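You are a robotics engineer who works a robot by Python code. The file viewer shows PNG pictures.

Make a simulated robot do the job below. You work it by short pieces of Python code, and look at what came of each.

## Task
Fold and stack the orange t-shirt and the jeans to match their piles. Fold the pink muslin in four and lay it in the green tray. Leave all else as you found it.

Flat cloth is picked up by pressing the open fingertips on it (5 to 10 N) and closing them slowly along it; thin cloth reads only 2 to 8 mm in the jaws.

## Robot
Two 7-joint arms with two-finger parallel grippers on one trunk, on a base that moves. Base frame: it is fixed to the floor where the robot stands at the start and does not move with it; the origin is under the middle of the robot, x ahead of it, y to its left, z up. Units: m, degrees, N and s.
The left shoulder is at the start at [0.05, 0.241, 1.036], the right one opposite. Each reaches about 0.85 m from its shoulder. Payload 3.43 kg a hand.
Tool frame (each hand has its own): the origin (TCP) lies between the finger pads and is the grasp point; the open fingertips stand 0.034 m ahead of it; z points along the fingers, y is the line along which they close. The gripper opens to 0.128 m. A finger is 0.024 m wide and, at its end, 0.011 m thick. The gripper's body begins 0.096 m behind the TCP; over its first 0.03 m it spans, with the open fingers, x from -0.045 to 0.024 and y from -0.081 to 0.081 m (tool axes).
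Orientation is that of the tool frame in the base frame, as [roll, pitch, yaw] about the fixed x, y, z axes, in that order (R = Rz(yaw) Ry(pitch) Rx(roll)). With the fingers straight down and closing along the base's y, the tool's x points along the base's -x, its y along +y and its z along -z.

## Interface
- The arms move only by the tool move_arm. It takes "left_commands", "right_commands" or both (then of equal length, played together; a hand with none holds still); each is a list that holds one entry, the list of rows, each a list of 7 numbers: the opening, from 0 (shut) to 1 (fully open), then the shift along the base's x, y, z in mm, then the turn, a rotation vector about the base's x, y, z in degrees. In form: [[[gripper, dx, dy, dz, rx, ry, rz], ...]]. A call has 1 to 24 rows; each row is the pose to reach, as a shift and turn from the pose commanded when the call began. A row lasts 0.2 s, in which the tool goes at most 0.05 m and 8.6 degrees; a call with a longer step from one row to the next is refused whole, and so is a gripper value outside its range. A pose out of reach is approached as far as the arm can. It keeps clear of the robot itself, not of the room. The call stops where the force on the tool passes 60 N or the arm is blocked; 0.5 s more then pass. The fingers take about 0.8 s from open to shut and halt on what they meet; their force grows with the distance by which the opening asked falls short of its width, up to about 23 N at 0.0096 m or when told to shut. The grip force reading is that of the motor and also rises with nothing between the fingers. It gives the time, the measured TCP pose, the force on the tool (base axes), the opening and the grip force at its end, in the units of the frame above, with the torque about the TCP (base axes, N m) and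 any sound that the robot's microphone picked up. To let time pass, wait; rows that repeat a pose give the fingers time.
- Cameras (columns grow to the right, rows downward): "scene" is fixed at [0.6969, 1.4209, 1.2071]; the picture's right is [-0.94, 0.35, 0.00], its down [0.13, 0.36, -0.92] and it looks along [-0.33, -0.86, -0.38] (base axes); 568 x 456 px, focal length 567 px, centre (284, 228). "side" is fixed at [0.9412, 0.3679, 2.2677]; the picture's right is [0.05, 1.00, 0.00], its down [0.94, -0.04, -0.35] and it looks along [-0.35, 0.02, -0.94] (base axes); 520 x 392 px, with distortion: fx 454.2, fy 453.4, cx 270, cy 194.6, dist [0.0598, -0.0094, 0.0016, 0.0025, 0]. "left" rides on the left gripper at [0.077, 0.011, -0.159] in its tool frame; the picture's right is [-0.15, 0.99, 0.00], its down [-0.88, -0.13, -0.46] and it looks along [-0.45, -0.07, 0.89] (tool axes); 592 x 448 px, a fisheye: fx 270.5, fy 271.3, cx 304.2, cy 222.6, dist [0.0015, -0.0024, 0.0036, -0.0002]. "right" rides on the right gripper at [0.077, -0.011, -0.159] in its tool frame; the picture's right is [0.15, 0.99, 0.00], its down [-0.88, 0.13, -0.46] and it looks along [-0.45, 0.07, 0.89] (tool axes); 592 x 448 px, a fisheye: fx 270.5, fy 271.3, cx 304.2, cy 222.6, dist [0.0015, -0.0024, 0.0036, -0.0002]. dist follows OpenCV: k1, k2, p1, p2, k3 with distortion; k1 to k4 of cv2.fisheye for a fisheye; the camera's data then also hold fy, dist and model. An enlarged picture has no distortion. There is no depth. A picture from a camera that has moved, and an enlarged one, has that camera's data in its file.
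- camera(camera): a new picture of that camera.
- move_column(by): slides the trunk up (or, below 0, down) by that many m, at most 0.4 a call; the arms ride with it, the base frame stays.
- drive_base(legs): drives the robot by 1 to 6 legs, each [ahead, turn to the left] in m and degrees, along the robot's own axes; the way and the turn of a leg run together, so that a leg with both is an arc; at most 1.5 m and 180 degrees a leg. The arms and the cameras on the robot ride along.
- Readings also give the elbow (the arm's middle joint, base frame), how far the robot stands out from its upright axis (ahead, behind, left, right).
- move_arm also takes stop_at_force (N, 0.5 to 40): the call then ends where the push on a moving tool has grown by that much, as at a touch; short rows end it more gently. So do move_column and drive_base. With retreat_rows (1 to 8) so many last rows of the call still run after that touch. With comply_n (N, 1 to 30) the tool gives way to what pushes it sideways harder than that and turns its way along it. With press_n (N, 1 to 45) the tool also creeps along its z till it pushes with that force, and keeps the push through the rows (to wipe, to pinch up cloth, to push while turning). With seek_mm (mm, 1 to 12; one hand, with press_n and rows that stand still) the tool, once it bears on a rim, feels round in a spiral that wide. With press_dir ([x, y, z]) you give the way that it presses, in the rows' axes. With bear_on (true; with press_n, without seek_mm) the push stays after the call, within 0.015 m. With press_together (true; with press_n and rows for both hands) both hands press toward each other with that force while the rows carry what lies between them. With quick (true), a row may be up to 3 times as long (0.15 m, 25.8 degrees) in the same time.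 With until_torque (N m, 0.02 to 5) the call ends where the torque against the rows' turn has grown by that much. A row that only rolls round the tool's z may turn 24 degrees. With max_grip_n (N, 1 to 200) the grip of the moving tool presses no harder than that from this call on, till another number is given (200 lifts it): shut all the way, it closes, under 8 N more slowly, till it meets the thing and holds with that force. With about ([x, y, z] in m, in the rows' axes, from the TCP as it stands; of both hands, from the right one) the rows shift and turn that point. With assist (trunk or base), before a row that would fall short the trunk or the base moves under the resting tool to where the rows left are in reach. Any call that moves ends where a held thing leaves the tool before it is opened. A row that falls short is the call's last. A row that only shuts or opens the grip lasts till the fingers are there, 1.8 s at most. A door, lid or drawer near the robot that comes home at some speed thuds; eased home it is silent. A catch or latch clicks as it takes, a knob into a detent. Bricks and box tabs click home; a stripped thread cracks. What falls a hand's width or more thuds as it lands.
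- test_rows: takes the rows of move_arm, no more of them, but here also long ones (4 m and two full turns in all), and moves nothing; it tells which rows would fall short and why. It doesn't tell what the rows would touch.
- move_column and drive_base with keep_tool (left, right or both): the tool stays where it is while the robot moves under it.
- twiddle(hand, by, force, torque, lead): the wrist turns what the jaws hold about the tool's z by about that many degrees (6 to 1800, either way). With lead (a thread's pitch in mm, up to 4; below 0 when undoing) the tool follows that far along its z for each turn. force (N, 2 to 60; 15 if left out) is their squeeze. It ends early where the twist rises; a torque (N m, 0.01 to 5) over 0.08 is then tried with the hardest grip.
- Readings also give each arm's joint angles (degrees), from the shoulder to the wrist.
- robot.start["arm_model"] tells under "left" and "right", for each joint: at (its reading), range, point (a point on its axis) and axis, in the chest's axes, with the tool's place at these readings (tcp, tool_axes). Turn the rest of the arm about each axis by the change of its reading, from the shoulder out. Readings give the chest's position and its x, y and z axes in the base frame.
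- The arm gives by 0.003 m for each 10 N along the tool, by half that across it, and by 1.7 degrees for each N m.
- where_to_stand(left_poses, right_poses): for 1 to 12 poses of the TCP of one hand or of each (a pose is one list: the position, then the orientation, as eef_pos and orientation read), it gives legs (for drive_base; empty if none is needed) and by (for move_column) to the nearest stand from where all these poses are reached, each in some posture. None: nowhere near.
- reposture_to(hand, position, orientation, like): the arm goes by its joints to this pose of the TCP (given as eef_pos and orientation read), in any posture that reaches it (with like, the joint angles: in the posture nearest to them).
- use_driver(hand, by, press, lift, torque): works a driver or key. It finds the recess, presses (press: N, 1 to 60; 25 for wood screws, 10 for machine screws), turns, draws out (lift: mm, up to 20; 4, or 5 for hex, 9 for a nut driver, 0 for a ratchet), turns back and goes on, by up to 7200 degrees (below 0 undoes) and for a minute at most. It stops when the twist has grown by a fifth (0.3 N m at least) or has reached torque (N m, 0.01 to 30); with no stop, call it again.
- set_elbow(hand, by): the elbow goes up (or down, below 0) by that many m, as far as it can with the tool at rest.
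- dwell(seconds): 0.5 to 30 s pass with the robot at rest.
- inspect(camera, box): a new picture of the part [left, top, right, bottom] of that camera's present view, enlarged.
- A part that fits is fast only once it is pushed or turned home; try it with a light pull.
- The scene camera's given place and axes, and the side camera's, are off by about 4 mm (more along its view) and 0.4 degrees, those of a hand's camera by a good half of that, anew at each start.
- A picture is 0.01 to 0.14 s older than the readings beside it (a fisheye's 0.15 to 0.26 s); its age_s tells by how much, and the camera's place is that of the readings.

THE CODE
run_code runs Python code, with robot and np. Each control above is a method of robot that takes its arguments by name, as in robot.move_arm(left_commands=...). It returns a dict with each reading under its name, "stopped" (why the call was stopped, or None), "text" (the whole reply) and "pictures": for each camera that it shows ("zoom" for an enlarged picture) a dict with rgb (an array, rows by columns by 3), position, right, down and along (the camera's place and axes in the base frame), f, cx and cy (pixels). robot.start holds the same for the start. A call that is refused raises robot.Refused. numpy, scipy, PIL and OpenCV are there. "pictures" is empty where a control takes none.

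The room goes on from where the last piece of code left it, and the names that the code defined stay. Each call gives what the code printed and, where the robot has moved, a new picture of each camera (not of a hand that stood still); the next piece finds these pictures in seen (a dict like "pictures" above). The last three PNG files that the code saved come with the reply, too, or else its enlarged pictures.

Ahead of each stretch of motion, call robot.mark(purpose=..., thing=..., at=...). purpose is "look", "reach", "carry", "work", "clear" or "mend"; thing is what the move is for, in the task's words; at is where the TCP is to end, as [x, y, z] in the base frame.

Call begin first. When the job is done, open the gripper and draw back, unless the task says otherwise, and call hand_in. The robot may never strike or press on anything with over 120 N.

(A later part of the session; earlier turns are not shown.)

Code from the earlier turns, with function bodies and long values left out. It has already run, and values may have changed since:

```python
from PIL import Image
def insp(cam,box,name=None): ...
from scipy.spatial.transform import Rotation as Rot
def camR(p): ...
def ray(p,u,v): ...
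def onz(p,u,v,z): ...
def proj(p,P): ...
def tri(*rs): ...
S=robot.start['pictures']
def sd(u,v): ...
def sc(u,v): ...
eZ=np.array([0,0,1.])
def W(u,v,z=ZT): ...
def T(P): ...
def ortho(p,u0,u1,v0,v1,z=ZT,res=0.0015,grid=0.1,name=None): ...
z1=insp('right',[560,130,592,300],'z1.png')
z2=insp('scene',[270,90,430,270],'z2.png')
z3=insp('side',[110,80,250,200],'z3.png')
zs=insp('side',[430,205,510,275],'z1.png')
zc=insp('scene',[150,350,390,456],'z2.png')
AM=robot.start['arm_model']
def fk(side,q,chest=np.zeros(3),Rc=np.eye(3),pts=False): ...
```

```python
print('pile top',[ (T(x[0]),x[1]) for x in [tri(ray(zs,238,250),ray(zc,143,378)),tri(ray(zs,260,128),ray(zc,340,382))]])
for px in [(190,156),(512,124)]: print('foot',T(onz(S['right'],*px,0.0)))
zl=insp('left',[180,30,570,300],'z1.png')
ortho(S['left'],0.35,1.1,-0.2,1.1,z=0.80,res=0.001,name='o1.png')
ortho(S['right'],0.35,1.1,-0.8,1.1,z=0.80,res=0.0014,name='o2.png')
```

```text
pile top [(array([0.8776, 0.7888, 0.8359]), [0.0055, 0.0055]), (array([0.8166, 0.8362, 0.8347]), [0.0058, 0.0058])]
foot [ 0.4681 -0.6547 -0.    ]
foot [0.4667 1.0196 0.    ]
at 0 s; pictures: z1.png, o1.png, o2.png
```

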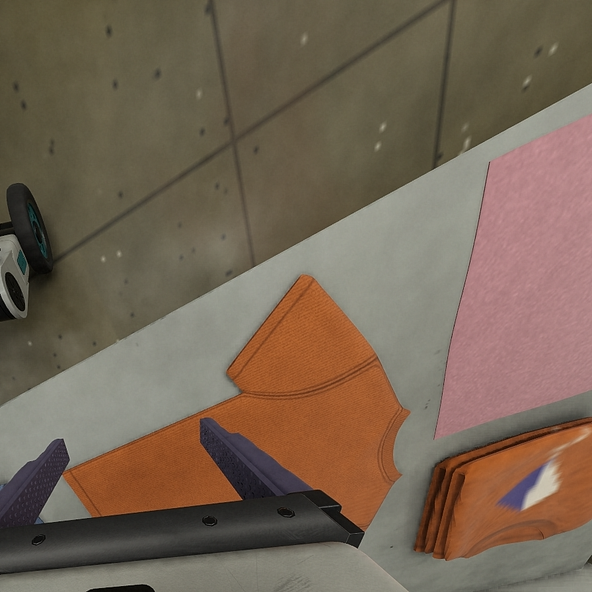

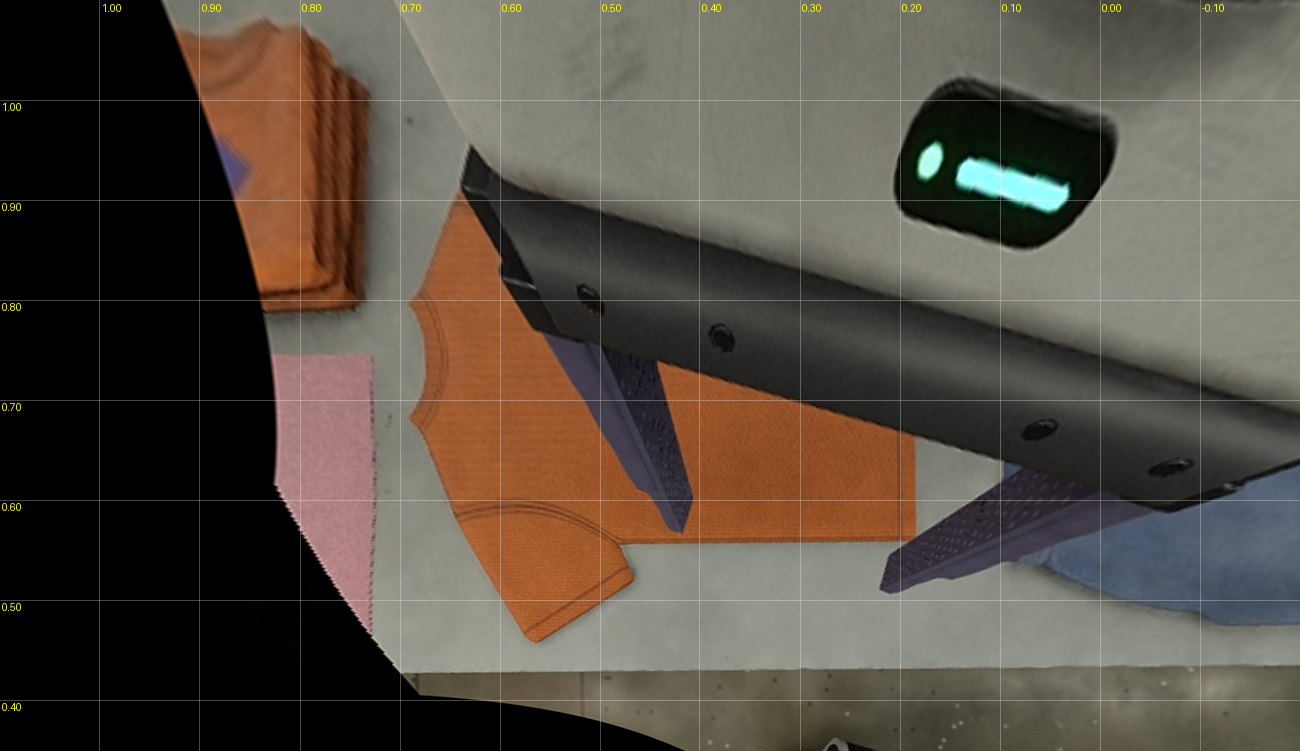

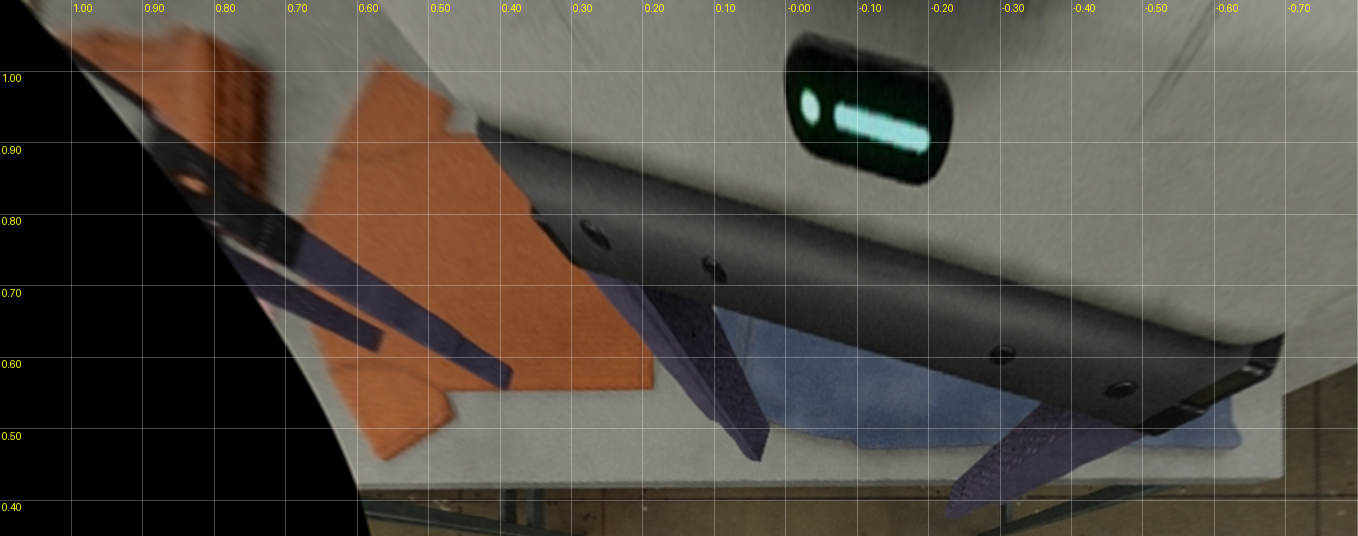

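```python
TH=np.radians(16.7)
eU=np.array([np.cos(TH),np.sin(TH),0]); eV=np.array([-np.sin(TH),np.cos(TH),0])
RT=np.array([eU,eV,eZ]).T
from scipy.optimize import least_squares
def simlegs(s,legs):
    u,v,h=s
    for d,t in legs:
        tr=np.radians(t); c=d*np.sinc(tr/2/np.pi); a=np.radians(h)+tr/2
        u+=c*np.cos(a); v+=c*np.sin(a); h+=t
    return np.array([u,v,h])
def basepose(r):
    c=r['chest position']; ax=np.array(r['chest axes'])[0]
    t=T(c); return np.array([t[0],t[1],np.degrees(np.arctan2(ax[1],ax[0])-TH)])
s0=basepose(robot.start); goal=np.array([0.245,-0.25,0])
def mk(x): return [[0.05,x[0]],[x[1],0],[0.06,x[2]]]
sol=least_squares(lambda x:(simlegs(s0,mk(x))-goal)*[1,1,.01],[-30,.25,45]); legs=[[float(a),float(b)] for a,b in mk(sol.x)]
print(s0,legs)
robot.mark(purpose='reach',thing='the jeans',at=W(0.62,-0.24,1.04).tolist())
last=robot.drive_base(legs=legs)
print(last['text']); print(basepose(last))
```

```text
[  0.    0.  -16.7] [[0.05, -35.525166885260504], [0.2487958038376233, 0.0], [0.06, 52.22516688526199]]
t: 6.0
left_eef_pos: [0.5636, 0.3899, 0.9448]
left_orientation: [-179.8, 0.1, -163.8]
left_force: [-1.1, 1.1, -1.0]
left_wrist_torque: [-0.2, -0.18, 0.04]
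left_opening: 0.128
left_gripper_force: 0.2
left_joint angles: [-17.1, 114.5, 23.3, 94.7, 113.8, -92.2, 14.0]
left_elbow: [0.264, 0.36, 1.16]
right_eef_pos: [0.6578, -0.0492, 1.0436]
right_orientation: [180.0, 0.0, -164.0]
right_force: [0.1, -0.4, -1.1]
right_wrist_torque: [0.0, 0.04, 0.06]
right_opening: 0.128
right_gripper_force: 0.0
right_joint angles: [129.1, 8.6, -92.5, 84.1, -51.8, 97.1, -102.9]
right_elbow: [0.658, -0.346, 1.23]
trunk travel left (down, up): [-0.207, 0.194]
robot x, y, heading: [0.3062, -0.1714, 15.8]
stands out: [0.45, 0.28, 0.59, 0.32]
chest position: [0.3048, -0.1689, 1.0358]
chest axes: [[0.9611, 0.2762, 0.0], [-0.2762, 0.9611, -0.0001], [0.0, 0.0001, 1.0]]
[ 0.2434 -0.2494 -0.6665]
at 6 s; pictures: scene, right, left, side
```

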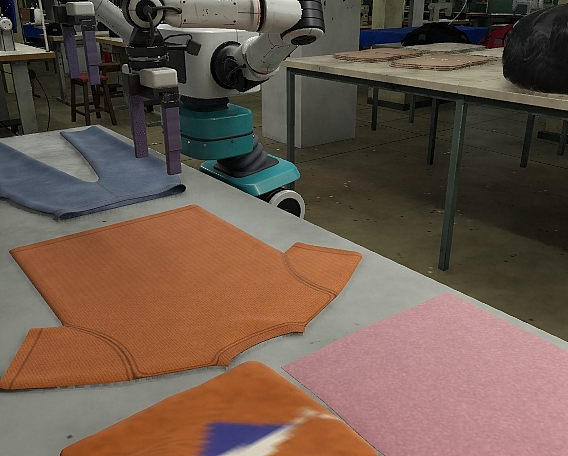

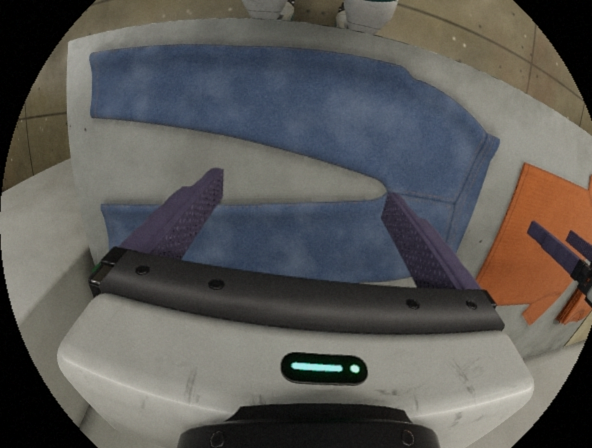

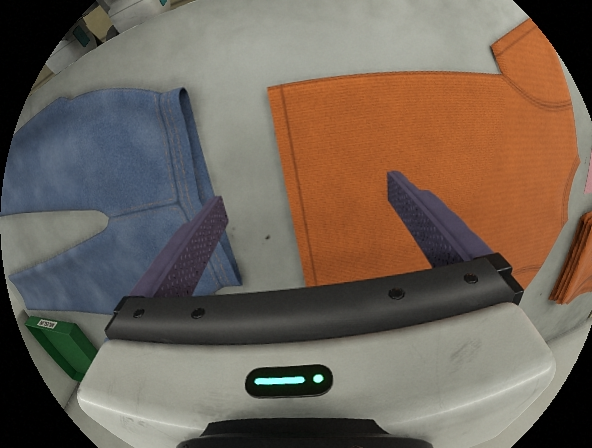

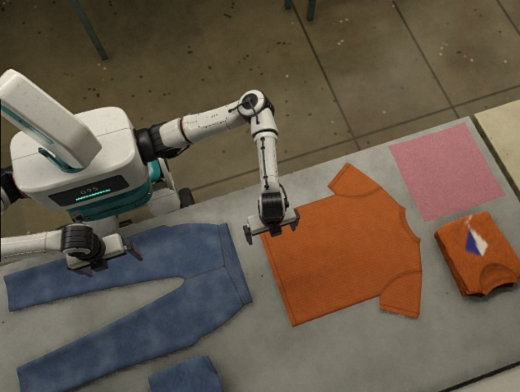

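```python
from scipy.spatial.transform import Slerp
from scipy.interpolate import PchipInterpolator, CubicSpline
R0=np.diag([-1.,1,-1])
def ori(yaw=0,fwd=0,left=0):
    # fingers down, turned by yaw; then leaned so that they point forward (+U) / left (+V)
    return Rot.from_matrix(RT@Rot.from_rotvec([np.radians(left),-np.radians(fwd),0]).as_matrix()@Rot.from_euler('z',yaw,degrees=True).as_matrix()@R0)
TIP=0.034
def pose(u,v,z,yaw=0,fwd=0,left=0,g=None,tip=True):
    R=ori(yaw,fwd,left); p=W(u,v,z)
    if tip: p=p-R.apply([0,0,TIP])
    return (p,R,g)
def meas(h,r=None):
    r=r or last
    return np.array(r[h+'_eef_pos']),Rot.from_euler('xyz',r[h+'_orientation'],degrees=True)
def tipof(h,r=None):
    p,R=meas(h,r); return T(p+R.apply([0,0,TIP]))
CMD={}; G={'left':1.0,'right':1.0}
def sync(h=None):
    for k in ([h] if h else ['left','right']): CMD[k]=meas(k)
sync()
def curve(h,wps,N=400):
    ps=[CMD[h][0]]+[w[0] for w in wps]; Rs=[CMD[h][1]]+[w[1] for w in wps]
    gs=[G[h]]
    for w in wps: gs.append(gs[-1] if w[2] is None else w[2])
    L=[max(np.linalg.norm(ps[i+1]-ps[i])/0.05,np.degrees((Rs[i+1]*Rs[i].inv()).magnitude())/8.6,0.05) for i in range(len(wps))]
    return ps,Rs,gs,L
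def mkrows(left=None,right=None,speed=0.9,ease=True,hold=0,n=None,lin=False):
    H={k:v for k,v in (('left',left),('right',right)) if v}
    C={h:curve(h,w) for h,w in H.items()}
    same=len(set(len(w) for w in H.values()))==1
    if same:
        L=np.max([c[3] for c in C.values()],0); Ls={h:L for h in H}
    else: Ls={h:np.array(c[3]) for h,c in C.items()}
    tot=max(np.sum(l) for l in Ls.values())
    N=n or max(1,int(np.ceil(tot/speed)))
    while True:
        w=np.ones(N)
        if ease and N>=4: w[0]=.55; w[-1]=.45
        s=np.cumsum(w)/w.sum(); out={}; ok=True
        for h,(ps,Rs,gs,_) in C.items():
            k=np.r_[0,np.cumsum(Ls[h])]; k/=k[-1]; ss=np.clip(s,0,1)
            if lin or len(ps)==2: P=np.stack([np.interp(ss,k,np.array(ps)[:,i]) for i in range(3)],1)
            else:
                pt=np.array([T(p) for p in ps]); P=PchipInterpolator(k,pt)(ss)@RT.T
            RR=Slerp(k,Rot.concatenate(Rs))(ss); g=np.interp(ss,k,gs)
            dp=np.linalg.norm(np.diff(np.vstack([ps[0],P]),axis=0),axis=1)
            Ra=Rot.concatenate([Rs[0]]+[RR[i] for i in range(N)])
            dr=np.degrees((Ra[1:]*Ra[:-1].inv()).magnitude())
            if dp.max()>0.0495 or dr.max()>8.5: ok=False
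            out[h]=[(P[i],RR[i],float(g[i])) for i in range(N)]+[(P[-1],RR[N-1],float(g[-1]))]*hold
        if ok: return out
        N+=1
def torows(h,seq):
    p0,Rq=CMD[h]
    return [[[float(np.clip(g,0,1))]+((p-p0)*1000).tolist()+np.degrees((R*Rq.inv()).as_rotvec()).tolist() for p,R,g in seq]]
def brief(r=None):
    r=r or last
    s='t=%.1f stopped=%s'%(r['t'],r['stopped'])
    for h in ('left','right'):
        p,R=meas(h,r); z=RT.T@R.apply([0,0,1]); y=RT.T@R.apply([0,1,0])
        s+='\n %s tip %s z%s y%s F %s open %.4f gf %.1f q %s elb %s'%(h[0],tipof(h,r),np.round(z,2),np.round(y,2),np.round(RT.T@np.array(r[h+'_force']),1),r[h+'_opening'],r[h+'_gripper_force'],np.round(r[h+'_joint angles']).astype(int),np.round(T(r[h+'_elbow']),2))
    s+='\n base %s chest z %.3f'%(basepose(r),r['chest position'][2])
    extra=[l for l in r['text'].split('\n') if not l.startswith(('t:','left_','right_','trunk travel','robot x','stands out','chest '))]
    print(s,*extra,sep='\n')
def play(out,quiet=False,**kw):
    global last
    N=len(next(iter(out.values()))); nc=int(np.ceil(N/24)); per=int(np.ceil(N/nc))
    for i in range(0,N,per):
        a={h+'_commands':torows(h,s[i:i+per]) for h,s in out.items()}
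        last=robot.move_arm(**a,**kw)
        for h,s in out.items():
            e=s[i:i+per][-1]; G[h]=e[2]
            m=meas(h)
            if last['stopped'] or 'press_n' in kw or np.linalg.norm(m[0]-e[0])>0.008: CMD[h]=m
            else: CMD[h]=(e[0],e[1])
        if last['stopped']: break
    if not quiet: brief()
    return last
def test(out):
    a={}
    for h,s in out.items():
        idx=np.unique(np.linspace(0,len(s)-1,min(24,len(s))).round().astype(int))
        a[h+'_commands']=torows(h,[s[i] for i in idx])
    r=robot.test_rows(**a); print(r['text']); return r
def go(left=None,right=None,speed=0.9,hold=0,lin=False,quiet=False,**kw):
    return play(mkrows(left,right,speed=speed,hold=hold,lin=lin),quiet=quiet,**kw)
def mark(p,thing,u,v,z): robot.mark(purpose=p,thing=thing,at=W(u,v,z).tolist())
ortho(seen['right'],0.4,1.0,-0.75,0.2,z=0.81,res=0.0008,grid=0.05,name='o1.png')
z1=insp('left',[15,300,110,390],'z1.png')
out=mkrows([pose(0.80,0.02,0.97,fwd=30)],[pose(0.80,-0.55,0.97,fwd=30)]); test(out);
```

```text
every row is in reach
at 6 s; pictures: scene, side, o1.png, z1.png
```

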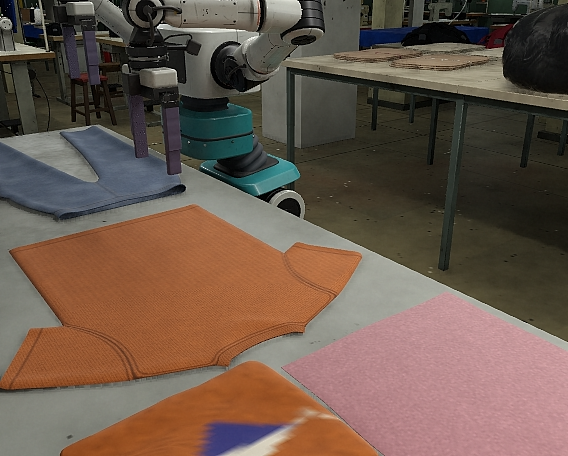

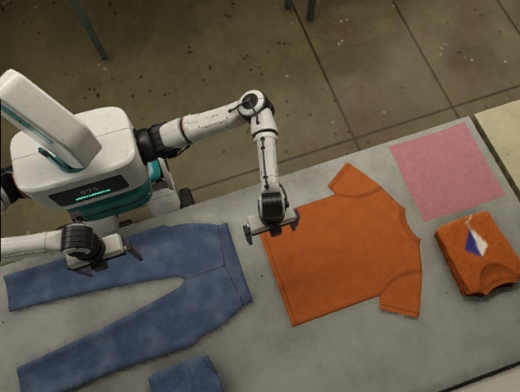

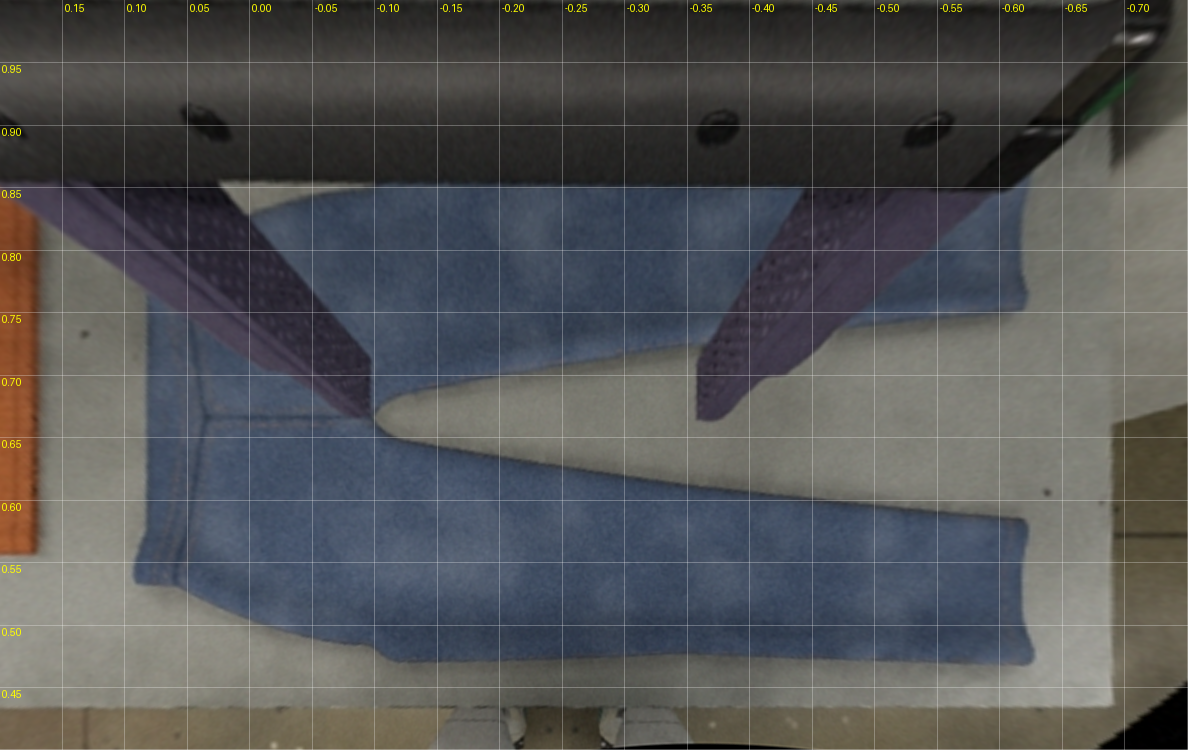

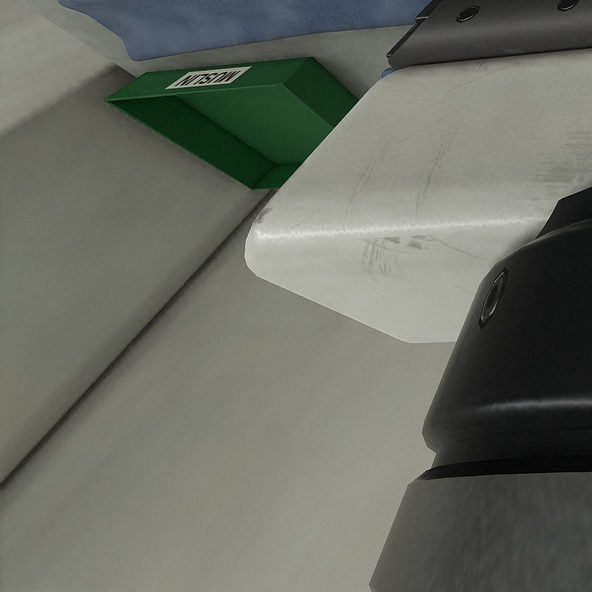

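```python
mark('reach','the jeans',0.83,0.0,0.97)
go([pose(0.83,0.0,0.95,fwd=35,g=0.5)],[pose(0.85,-0.55,0.95,fwd=35,g=0.5)])
```

```text
t=8.4 stopped=None
 l tip [ 0.8298 -0.0005  0.9495] z[ 0.57 -0.   -0.82] y[0. 1. 0.] F [ 2.8  2.7 -0.2] open 0.0640 gf 0.0 q [-36 137  44 105  96 -55  55] elb [0.45 0.19 1.22]
 r tip [ 0.8504 -0.5502  0.9497] z[ 0.57  0.   -0.82] y[-0.  1. -0.] F [-0.9  0.3  0.1] open 0.0642 gf 0.0 q [ 121   54 -107   98  -95   70 -136] elb [ 0.46 -0.73  1.13]
 base [ 0.2434 -0.2494 -0.6428] chest z 1.036
left joints allow a turn about the tool's z of: [220.0, -120.0]
right joints allow a turn about the tool's z of: [310.0, -30.0]
at 8 s; pictures: scene, right, left, side
```

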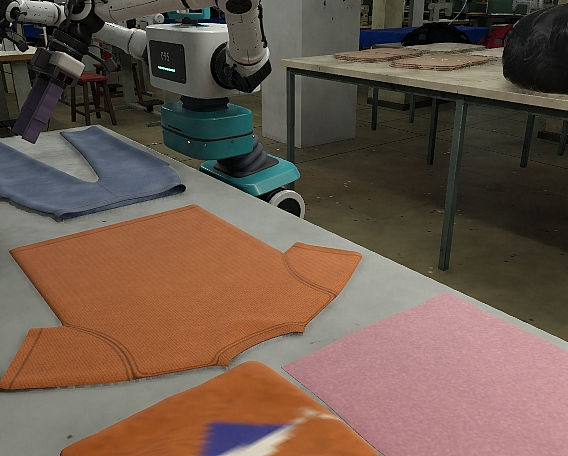

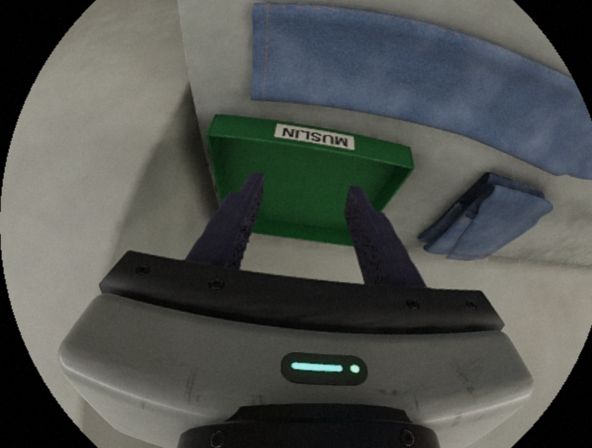

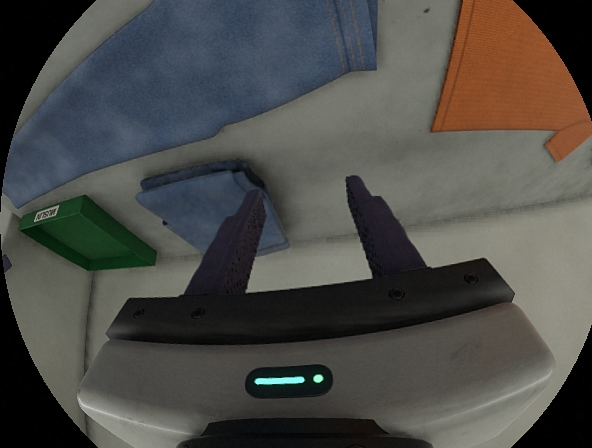

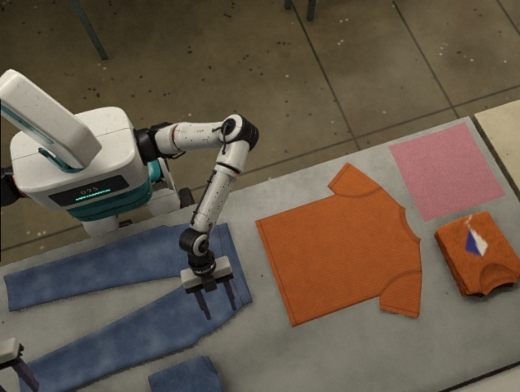

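```python
def look(cam,box,name=None,flip=True):
    p=insp(cam,box)
    if name:
        I=Image.fromarray(p['rgb'])
        if flip and cam in('left','right'): I=I.rotate(180)
        I.resize((int(I.width*1.6),int(I.height*1.6)),Image.LANCZOS).save(name)
    return p
PL=look('left',[125,145,300,270],'z1.png'); PR=look('right',[410,160,560,270],'z2.png')
P1=dict(seen)
a=ortho(PL,0.85,1.3,-0.35,0.05,z=0.84,res=0.0007,grid=0.05); b=ortho(PR,0.85,1.3,-0.35,0.05,z=0.84,res=0.0007,grid=0.05)
def side_by(ims,name):
    I=Image.new('RGB',(sum(i.width for i in ims),max(i.height for i in ims))); x=0
    for i in ims: I.paste(i,(x,0)); x+=i.width
    I.save(name)
side_by([a,b],'o1.png')
```

```text
at 8 s; pictures: z1.png, z2.png, o1.png
```

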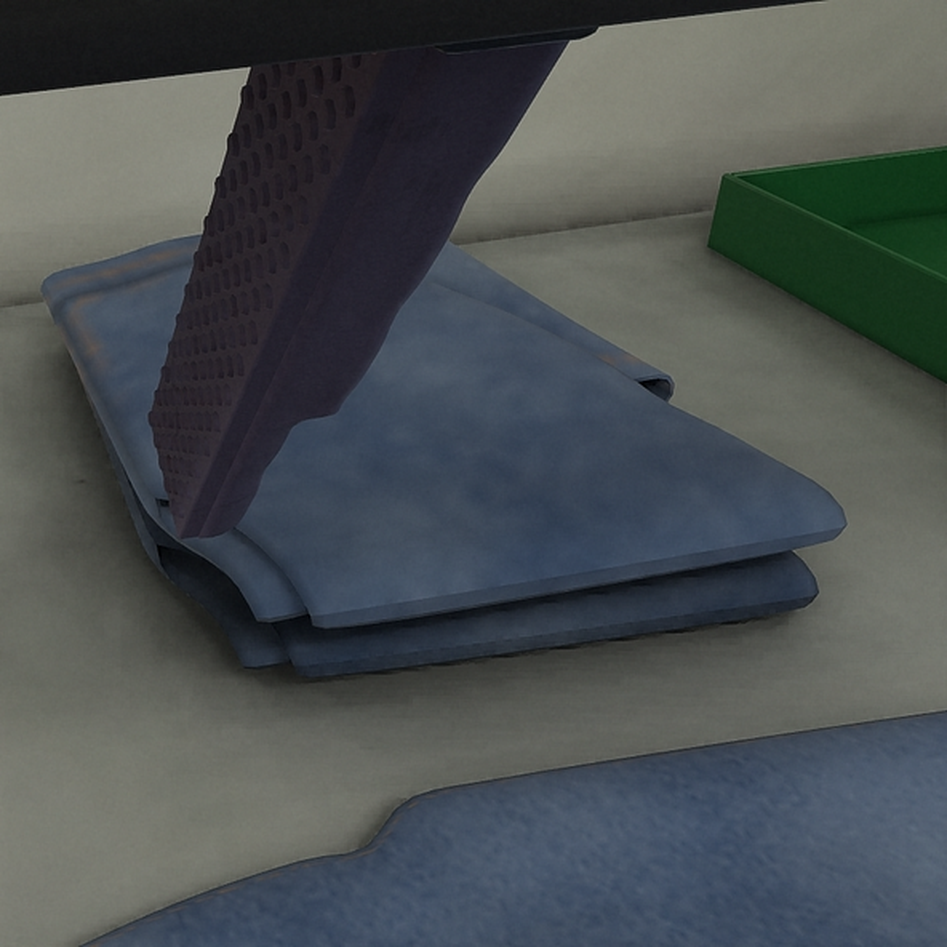

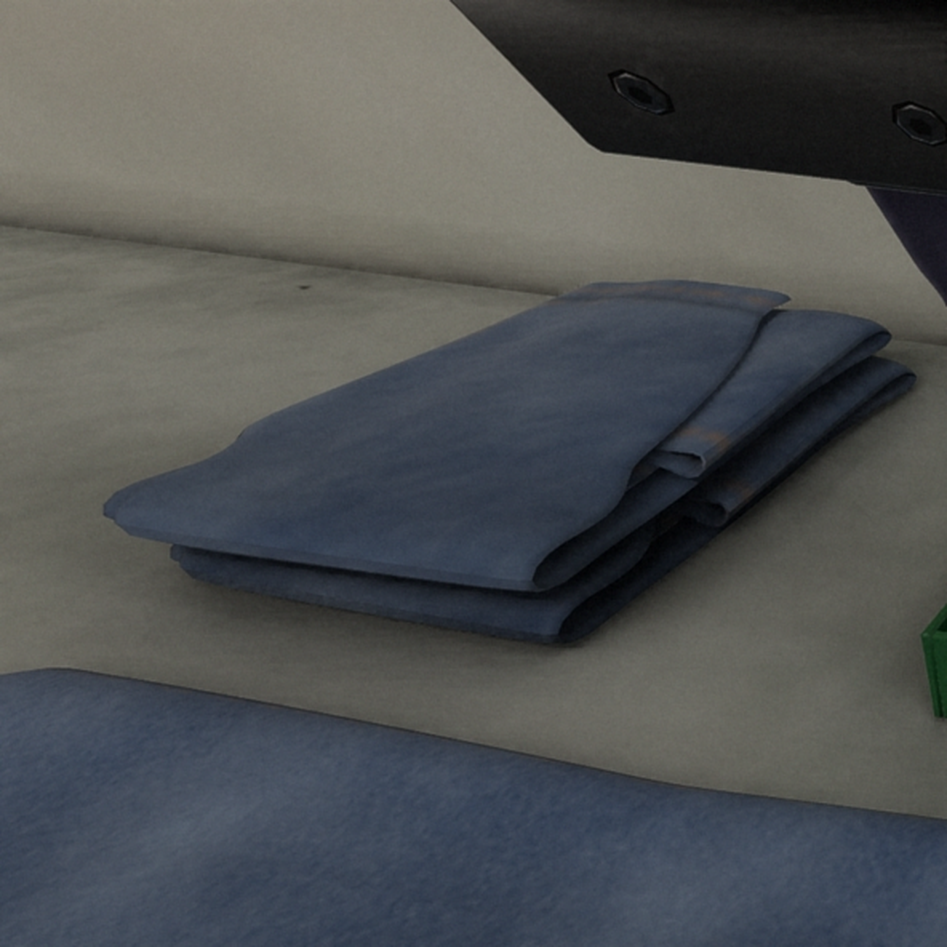

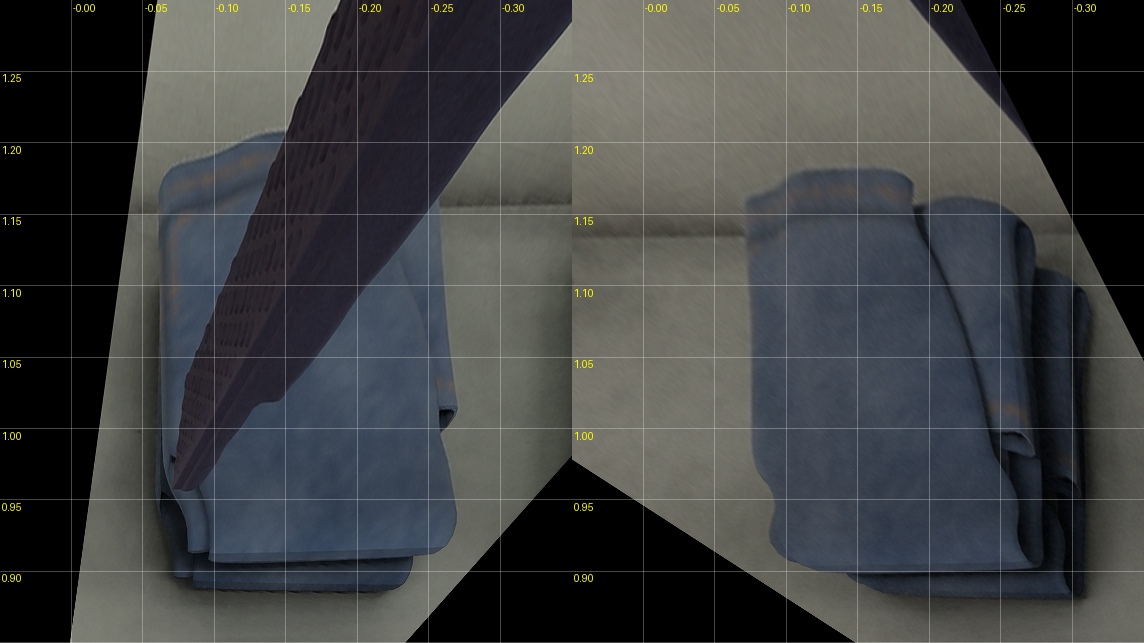

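```python
a=ortho(P1['left'],0.62,0.95,-0.25,0.15,z=0.81,res=0.0006,grid=0.05); b=ortho(P1['right'],0.62,0.95,-0.72,-0.32,z=0.81,res=0.0006,grid=0.05)
side_by([a,b],'o1.png')
TR=look('right',[195,100,425,255],'z1.png'); TL=look('left',[10,185,165,280],'z2.png')
out=mkrows([pose(0.79,0.035,0.81,yaw=90)],[pose(0.845,-0.585,0.81,yaw=-90)]); test(out)
for lean in (0,25):
  out=mkrows([pose(0.79,0.035,0.81,yaw=90),pose(0.668,0.035,0.93,yaw=90),pose(0.54,0.035,0.83,yaw=90,left=-lean)],[pose(0.845,-0.585,0.81,yaw=-90),pose(0.668,-0.585,0.99,yaw=-90),pose(0.48,-0.585,0.83,yaw=-90,left=lean)]); test(out);
```

```text
every row is in reach
right hand would fall short: row 24 (row 24: joint 4 at its end (1 is at the shoulder); short by 0.008 m and 0.0 degrees; the last pose is in reach with the trunk moved by -0.05 m; with assist the robot looks for a place from which the rows are in reach)
every row is in reach
at 8 s; pictures: scene, side, o1.png, z1.png, z2.png
```

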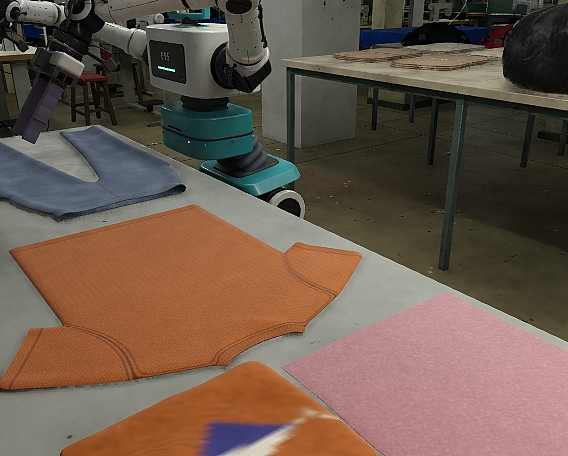

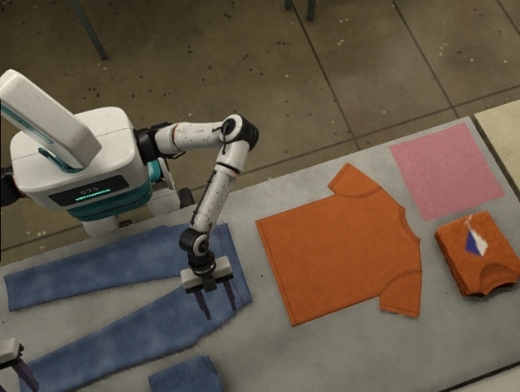

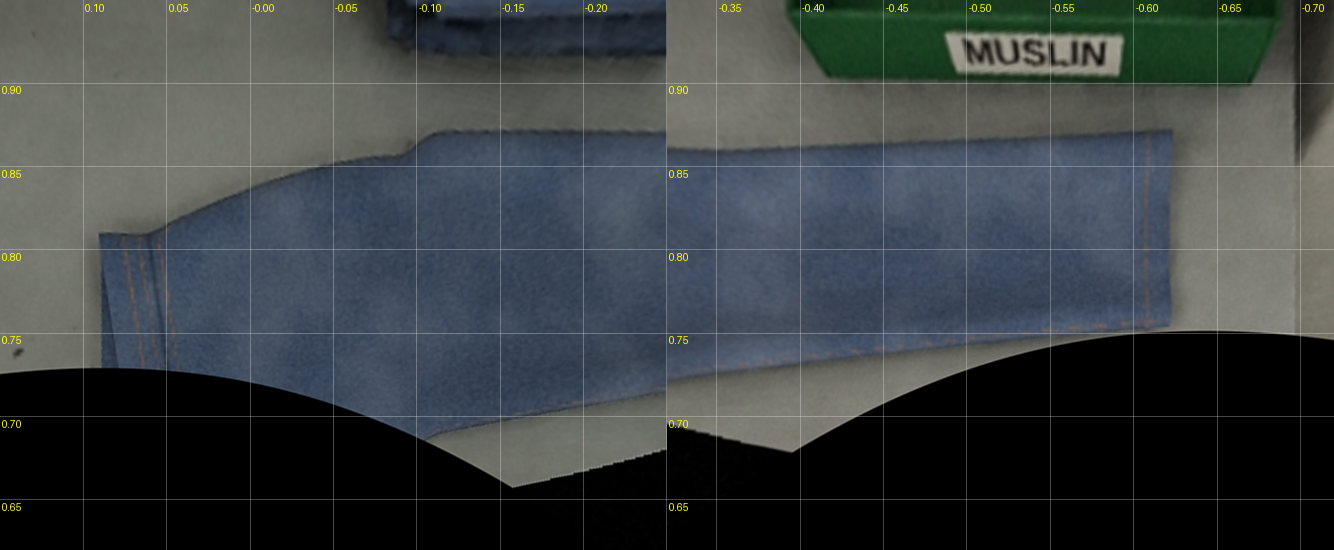

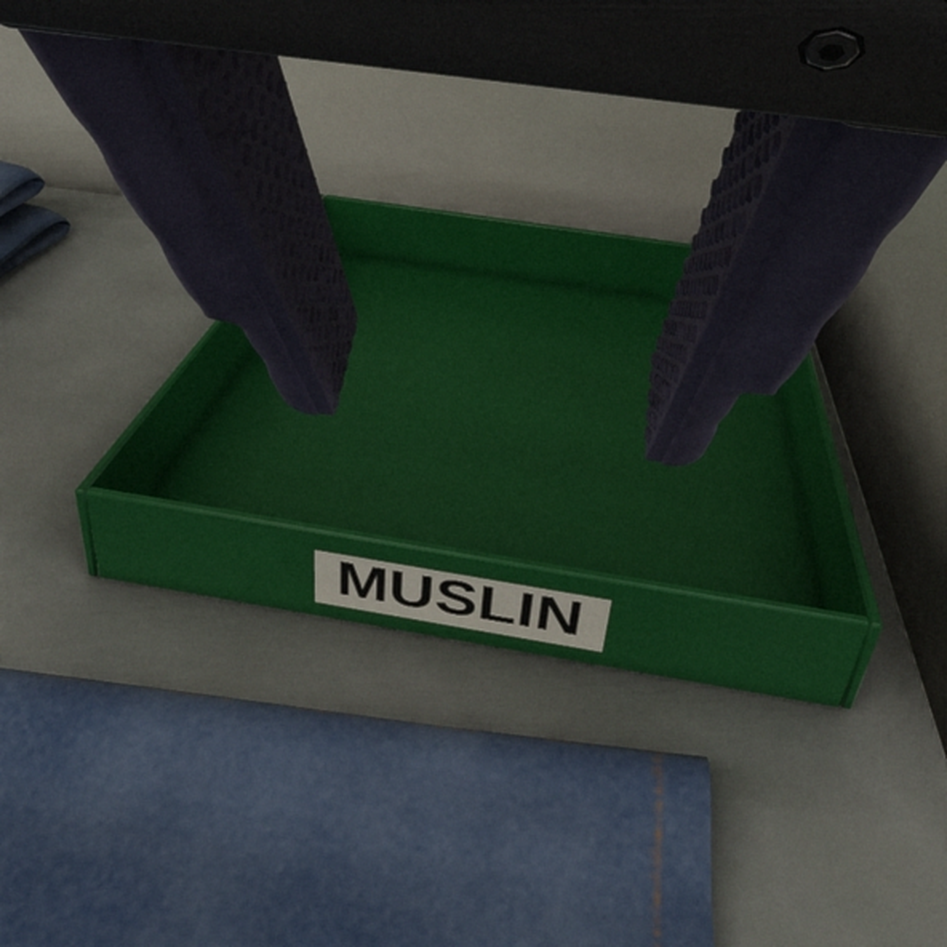

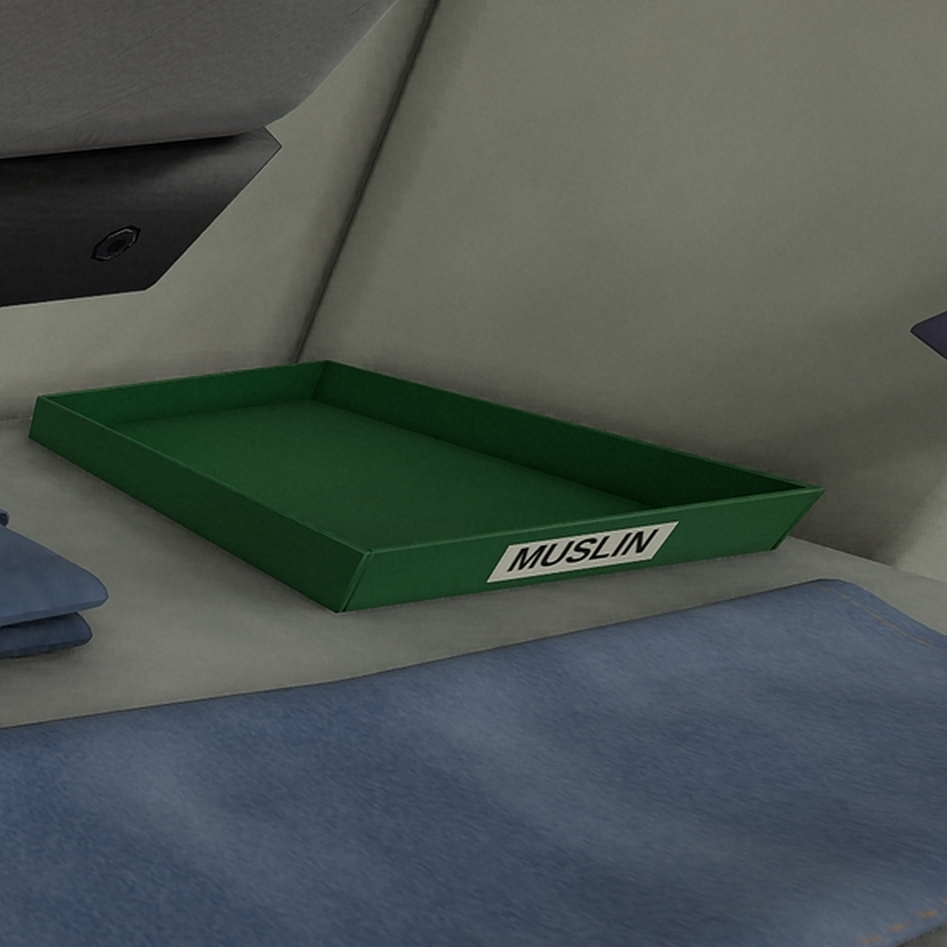

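```python
def fl(p,x,y): return ray(p,591.5-x/1.6,591.5-y/1.6)
for n,a,b in [('tray nl top',(372,552),(82,487)),('tray nr top',(825,489),(880,625)),('tray nl bot',(340,612),(90,574)),('tray nr bot',(776,549),(851,707)),('tray fl top',(38,396),(326,196))]:
    X,e=tri(fl(TL,*a),fl(TR,*b)); print(n,T(X),e)
for n,a,b in [('pile nr',(846,527),(535,585)),('pile nl',(257,620),(105,512)),('cuff',(672,383),(704,462)),('waist l',(44,280),(570,292))]:
    X,e=tri(fl(PL,*a),fl(PR,*b)); print(n,T(X),e)
op=0.05
mark('reach','the jeans',0.793,0.052,0.835)
go([pose(0.795,0.052,0.86,yaw=90,g=op/.128),pose(0.793,0.052,0.812,yaw=90)],[pose(0.848,-0.592,0.86,yaw=-90,g=op/.128),pose(0.848,-0.592,0.812,yaw=-90)])
def still(hs,n): return {h:[(CMD[h][0],CMD[h][1],G[h])]*n for h in hs}
play(still(['left','right'],3),press_n=7)
```

```text
tray nl top [ 0.9168 -0.4102  0.8412] [0.0034, 0.0034]
tray nr top [ 0.9099 -0.6722  0.8432] [0.0046, 0.0046]
tray nl bot [ 0.9161 -0.409   0.8026] [0.0038, 0.0038]
tray nr bot [ 0.9098 -0.6728  0.8054] [0.0044, 0.0044]
tray fl top [ 1.1888 -0.4155  0.8386] [0.006, 0.006]
pile nr [ 0.9161 -0.2625  0.836 ] [0.004, 0.004]
pile nl [ 0.9192 -0.0832  0.8336] [0.0021, 0.0021]
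cuff [ 1.0011 -0.2633  0.8401] [0.0045, 0.0045]
waist l [ 1.1546 -0.0616  0.8419] [0.0067, 0.0067]
t=11.6 stopped=None
 l tip [0.7932 0.0522 0.8119] z[-0. -0. -1.] y[-1. -0.  0.] F [-2.3  1.5 -0.6] open 0.0508 gf 0.0 q [-58 144  43  76 122 -73 116] elb [0.53 0.16 1.16]
 r tip [ 0.848  -0.5916  0.8116] z[-0.  0. -1.] y[ 1. -0. -0.] F [-0.7 -1.4  0.2] open 0.0502 gf 0.1 q [ 102   34 -107   51  -75   88  -75] elb [ 0.55 -0.65  1.09]
 base [ 0.2434 -0.2496 -0.6484] chest z 1.036
left joints allow a turn about the tool's z of: [290.0, -60.0]
right joints allow a turn about the tool's z of: [250.0, -90.0]
t=12.7 stopped=None
 l tip [0.7931 0.0523 0.804 ] z[-0.  0. -1.] y[-1. -0.  0.] F [-2.   1.6  4.5] open 0.0508 gf 0.0 q [-59 144  43  77 122 -72 116] elb [0.53 0.16 1.16]
 r tip [ 0.8482 -0.5916  0.805 ] z[-0.  0. -1.] y[ 1.  0. -0.] F [ 0.4 -0.3  0.5] open 0.0502 gf 0.0 q [ 101   34 -107   51  -76   88  -75] elb [ 0.55 -0.65  1.08]
 base [ 0.2434 -0.2496 -0.6484] chest z 1.036
left joints allow a turn about the tool's z of: [290.0, -60.0]
right joints allow a turn about the tool's z of: [250.0, -90.0]
at 13 s; pictures: scene, right, left, side
```

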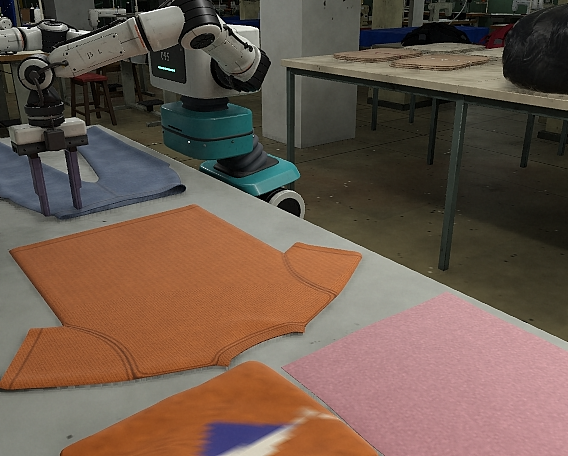

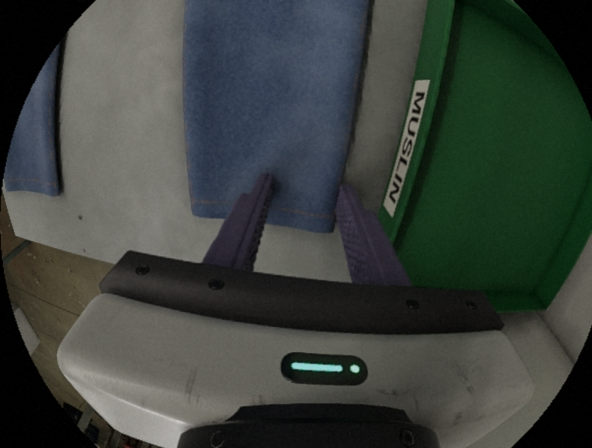

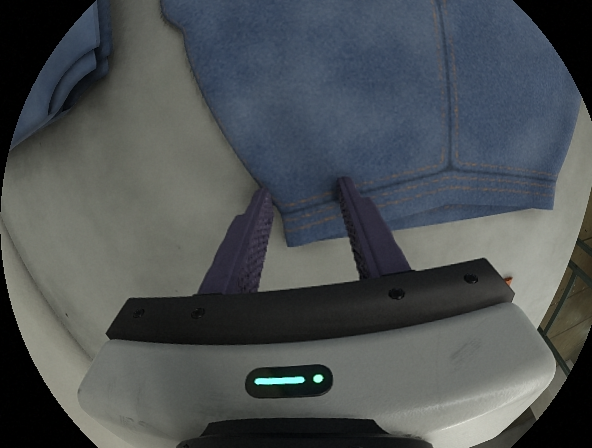

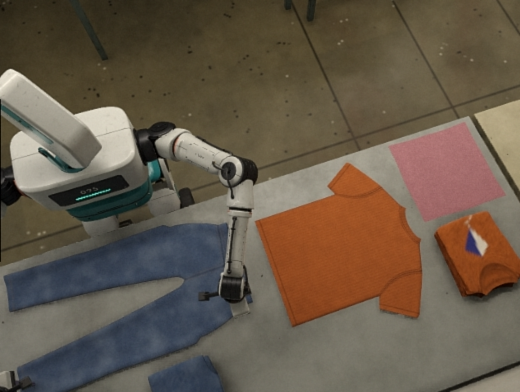

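```python
def pinch(shifts,force=7,pre=3,n=7,post=2,**kw):
    out={}
    for h,s in shifts.items():
        p,R=CMD[h]; g0=G[h]; d=RT@np.array([s[0],s[1],s[2] if len(s)>2 else 0])
        seq=[(p,R,g0)]*pre
        for i in range(1,n+1): seq.append((p+d*i/n,R,g0*(1-i/n)))
        seq+=[seq[-1]]*post
        out[h]=seq
    return play(out,press_n=force,**kw)
mark('reach','the jeans',0.775,0.052,0.837)
pinch({'left':(-0.018,0),'right':(-0.018,0)})
a=look('left',[200,130,420,290],'z1.png',False); b=look('right',[200,130,420,290],'z2.png',False)
```

```text
t=15.2 stopped=None
 l tip [0.7767 0.0503 0.8046] z[ 0.01 -0.   -1.  ] y[-1.    0.01 -0.01] F [ 5.  -1.1  6. ] open 0.0070 gf 15.7 q [-56 141  42  83 120 -70 118] elb [0.51 0.17 1.16]
 r tip [ 0.8316 -0.5901  0.8028] z[ 0.01  0.   -1.  ] y[1.   0.01 0.01] F [1.8 1.8 7. ] open 0.0064 gf 17.1 q [ 102   38 -108   60  -77   86  -71] elb [ 0.54 -0.67  1.08]
 base [ 0.2426 -0.2495 -0.6484] chest z 1.036
left joints allow a turn about the tool's z of: [290.0, -50.0]
right joints allow a turn about the tool's z of: [250.0, -100.0]
at 15 s; pictures: scene, right, left, side, z1.png, z2.png
```

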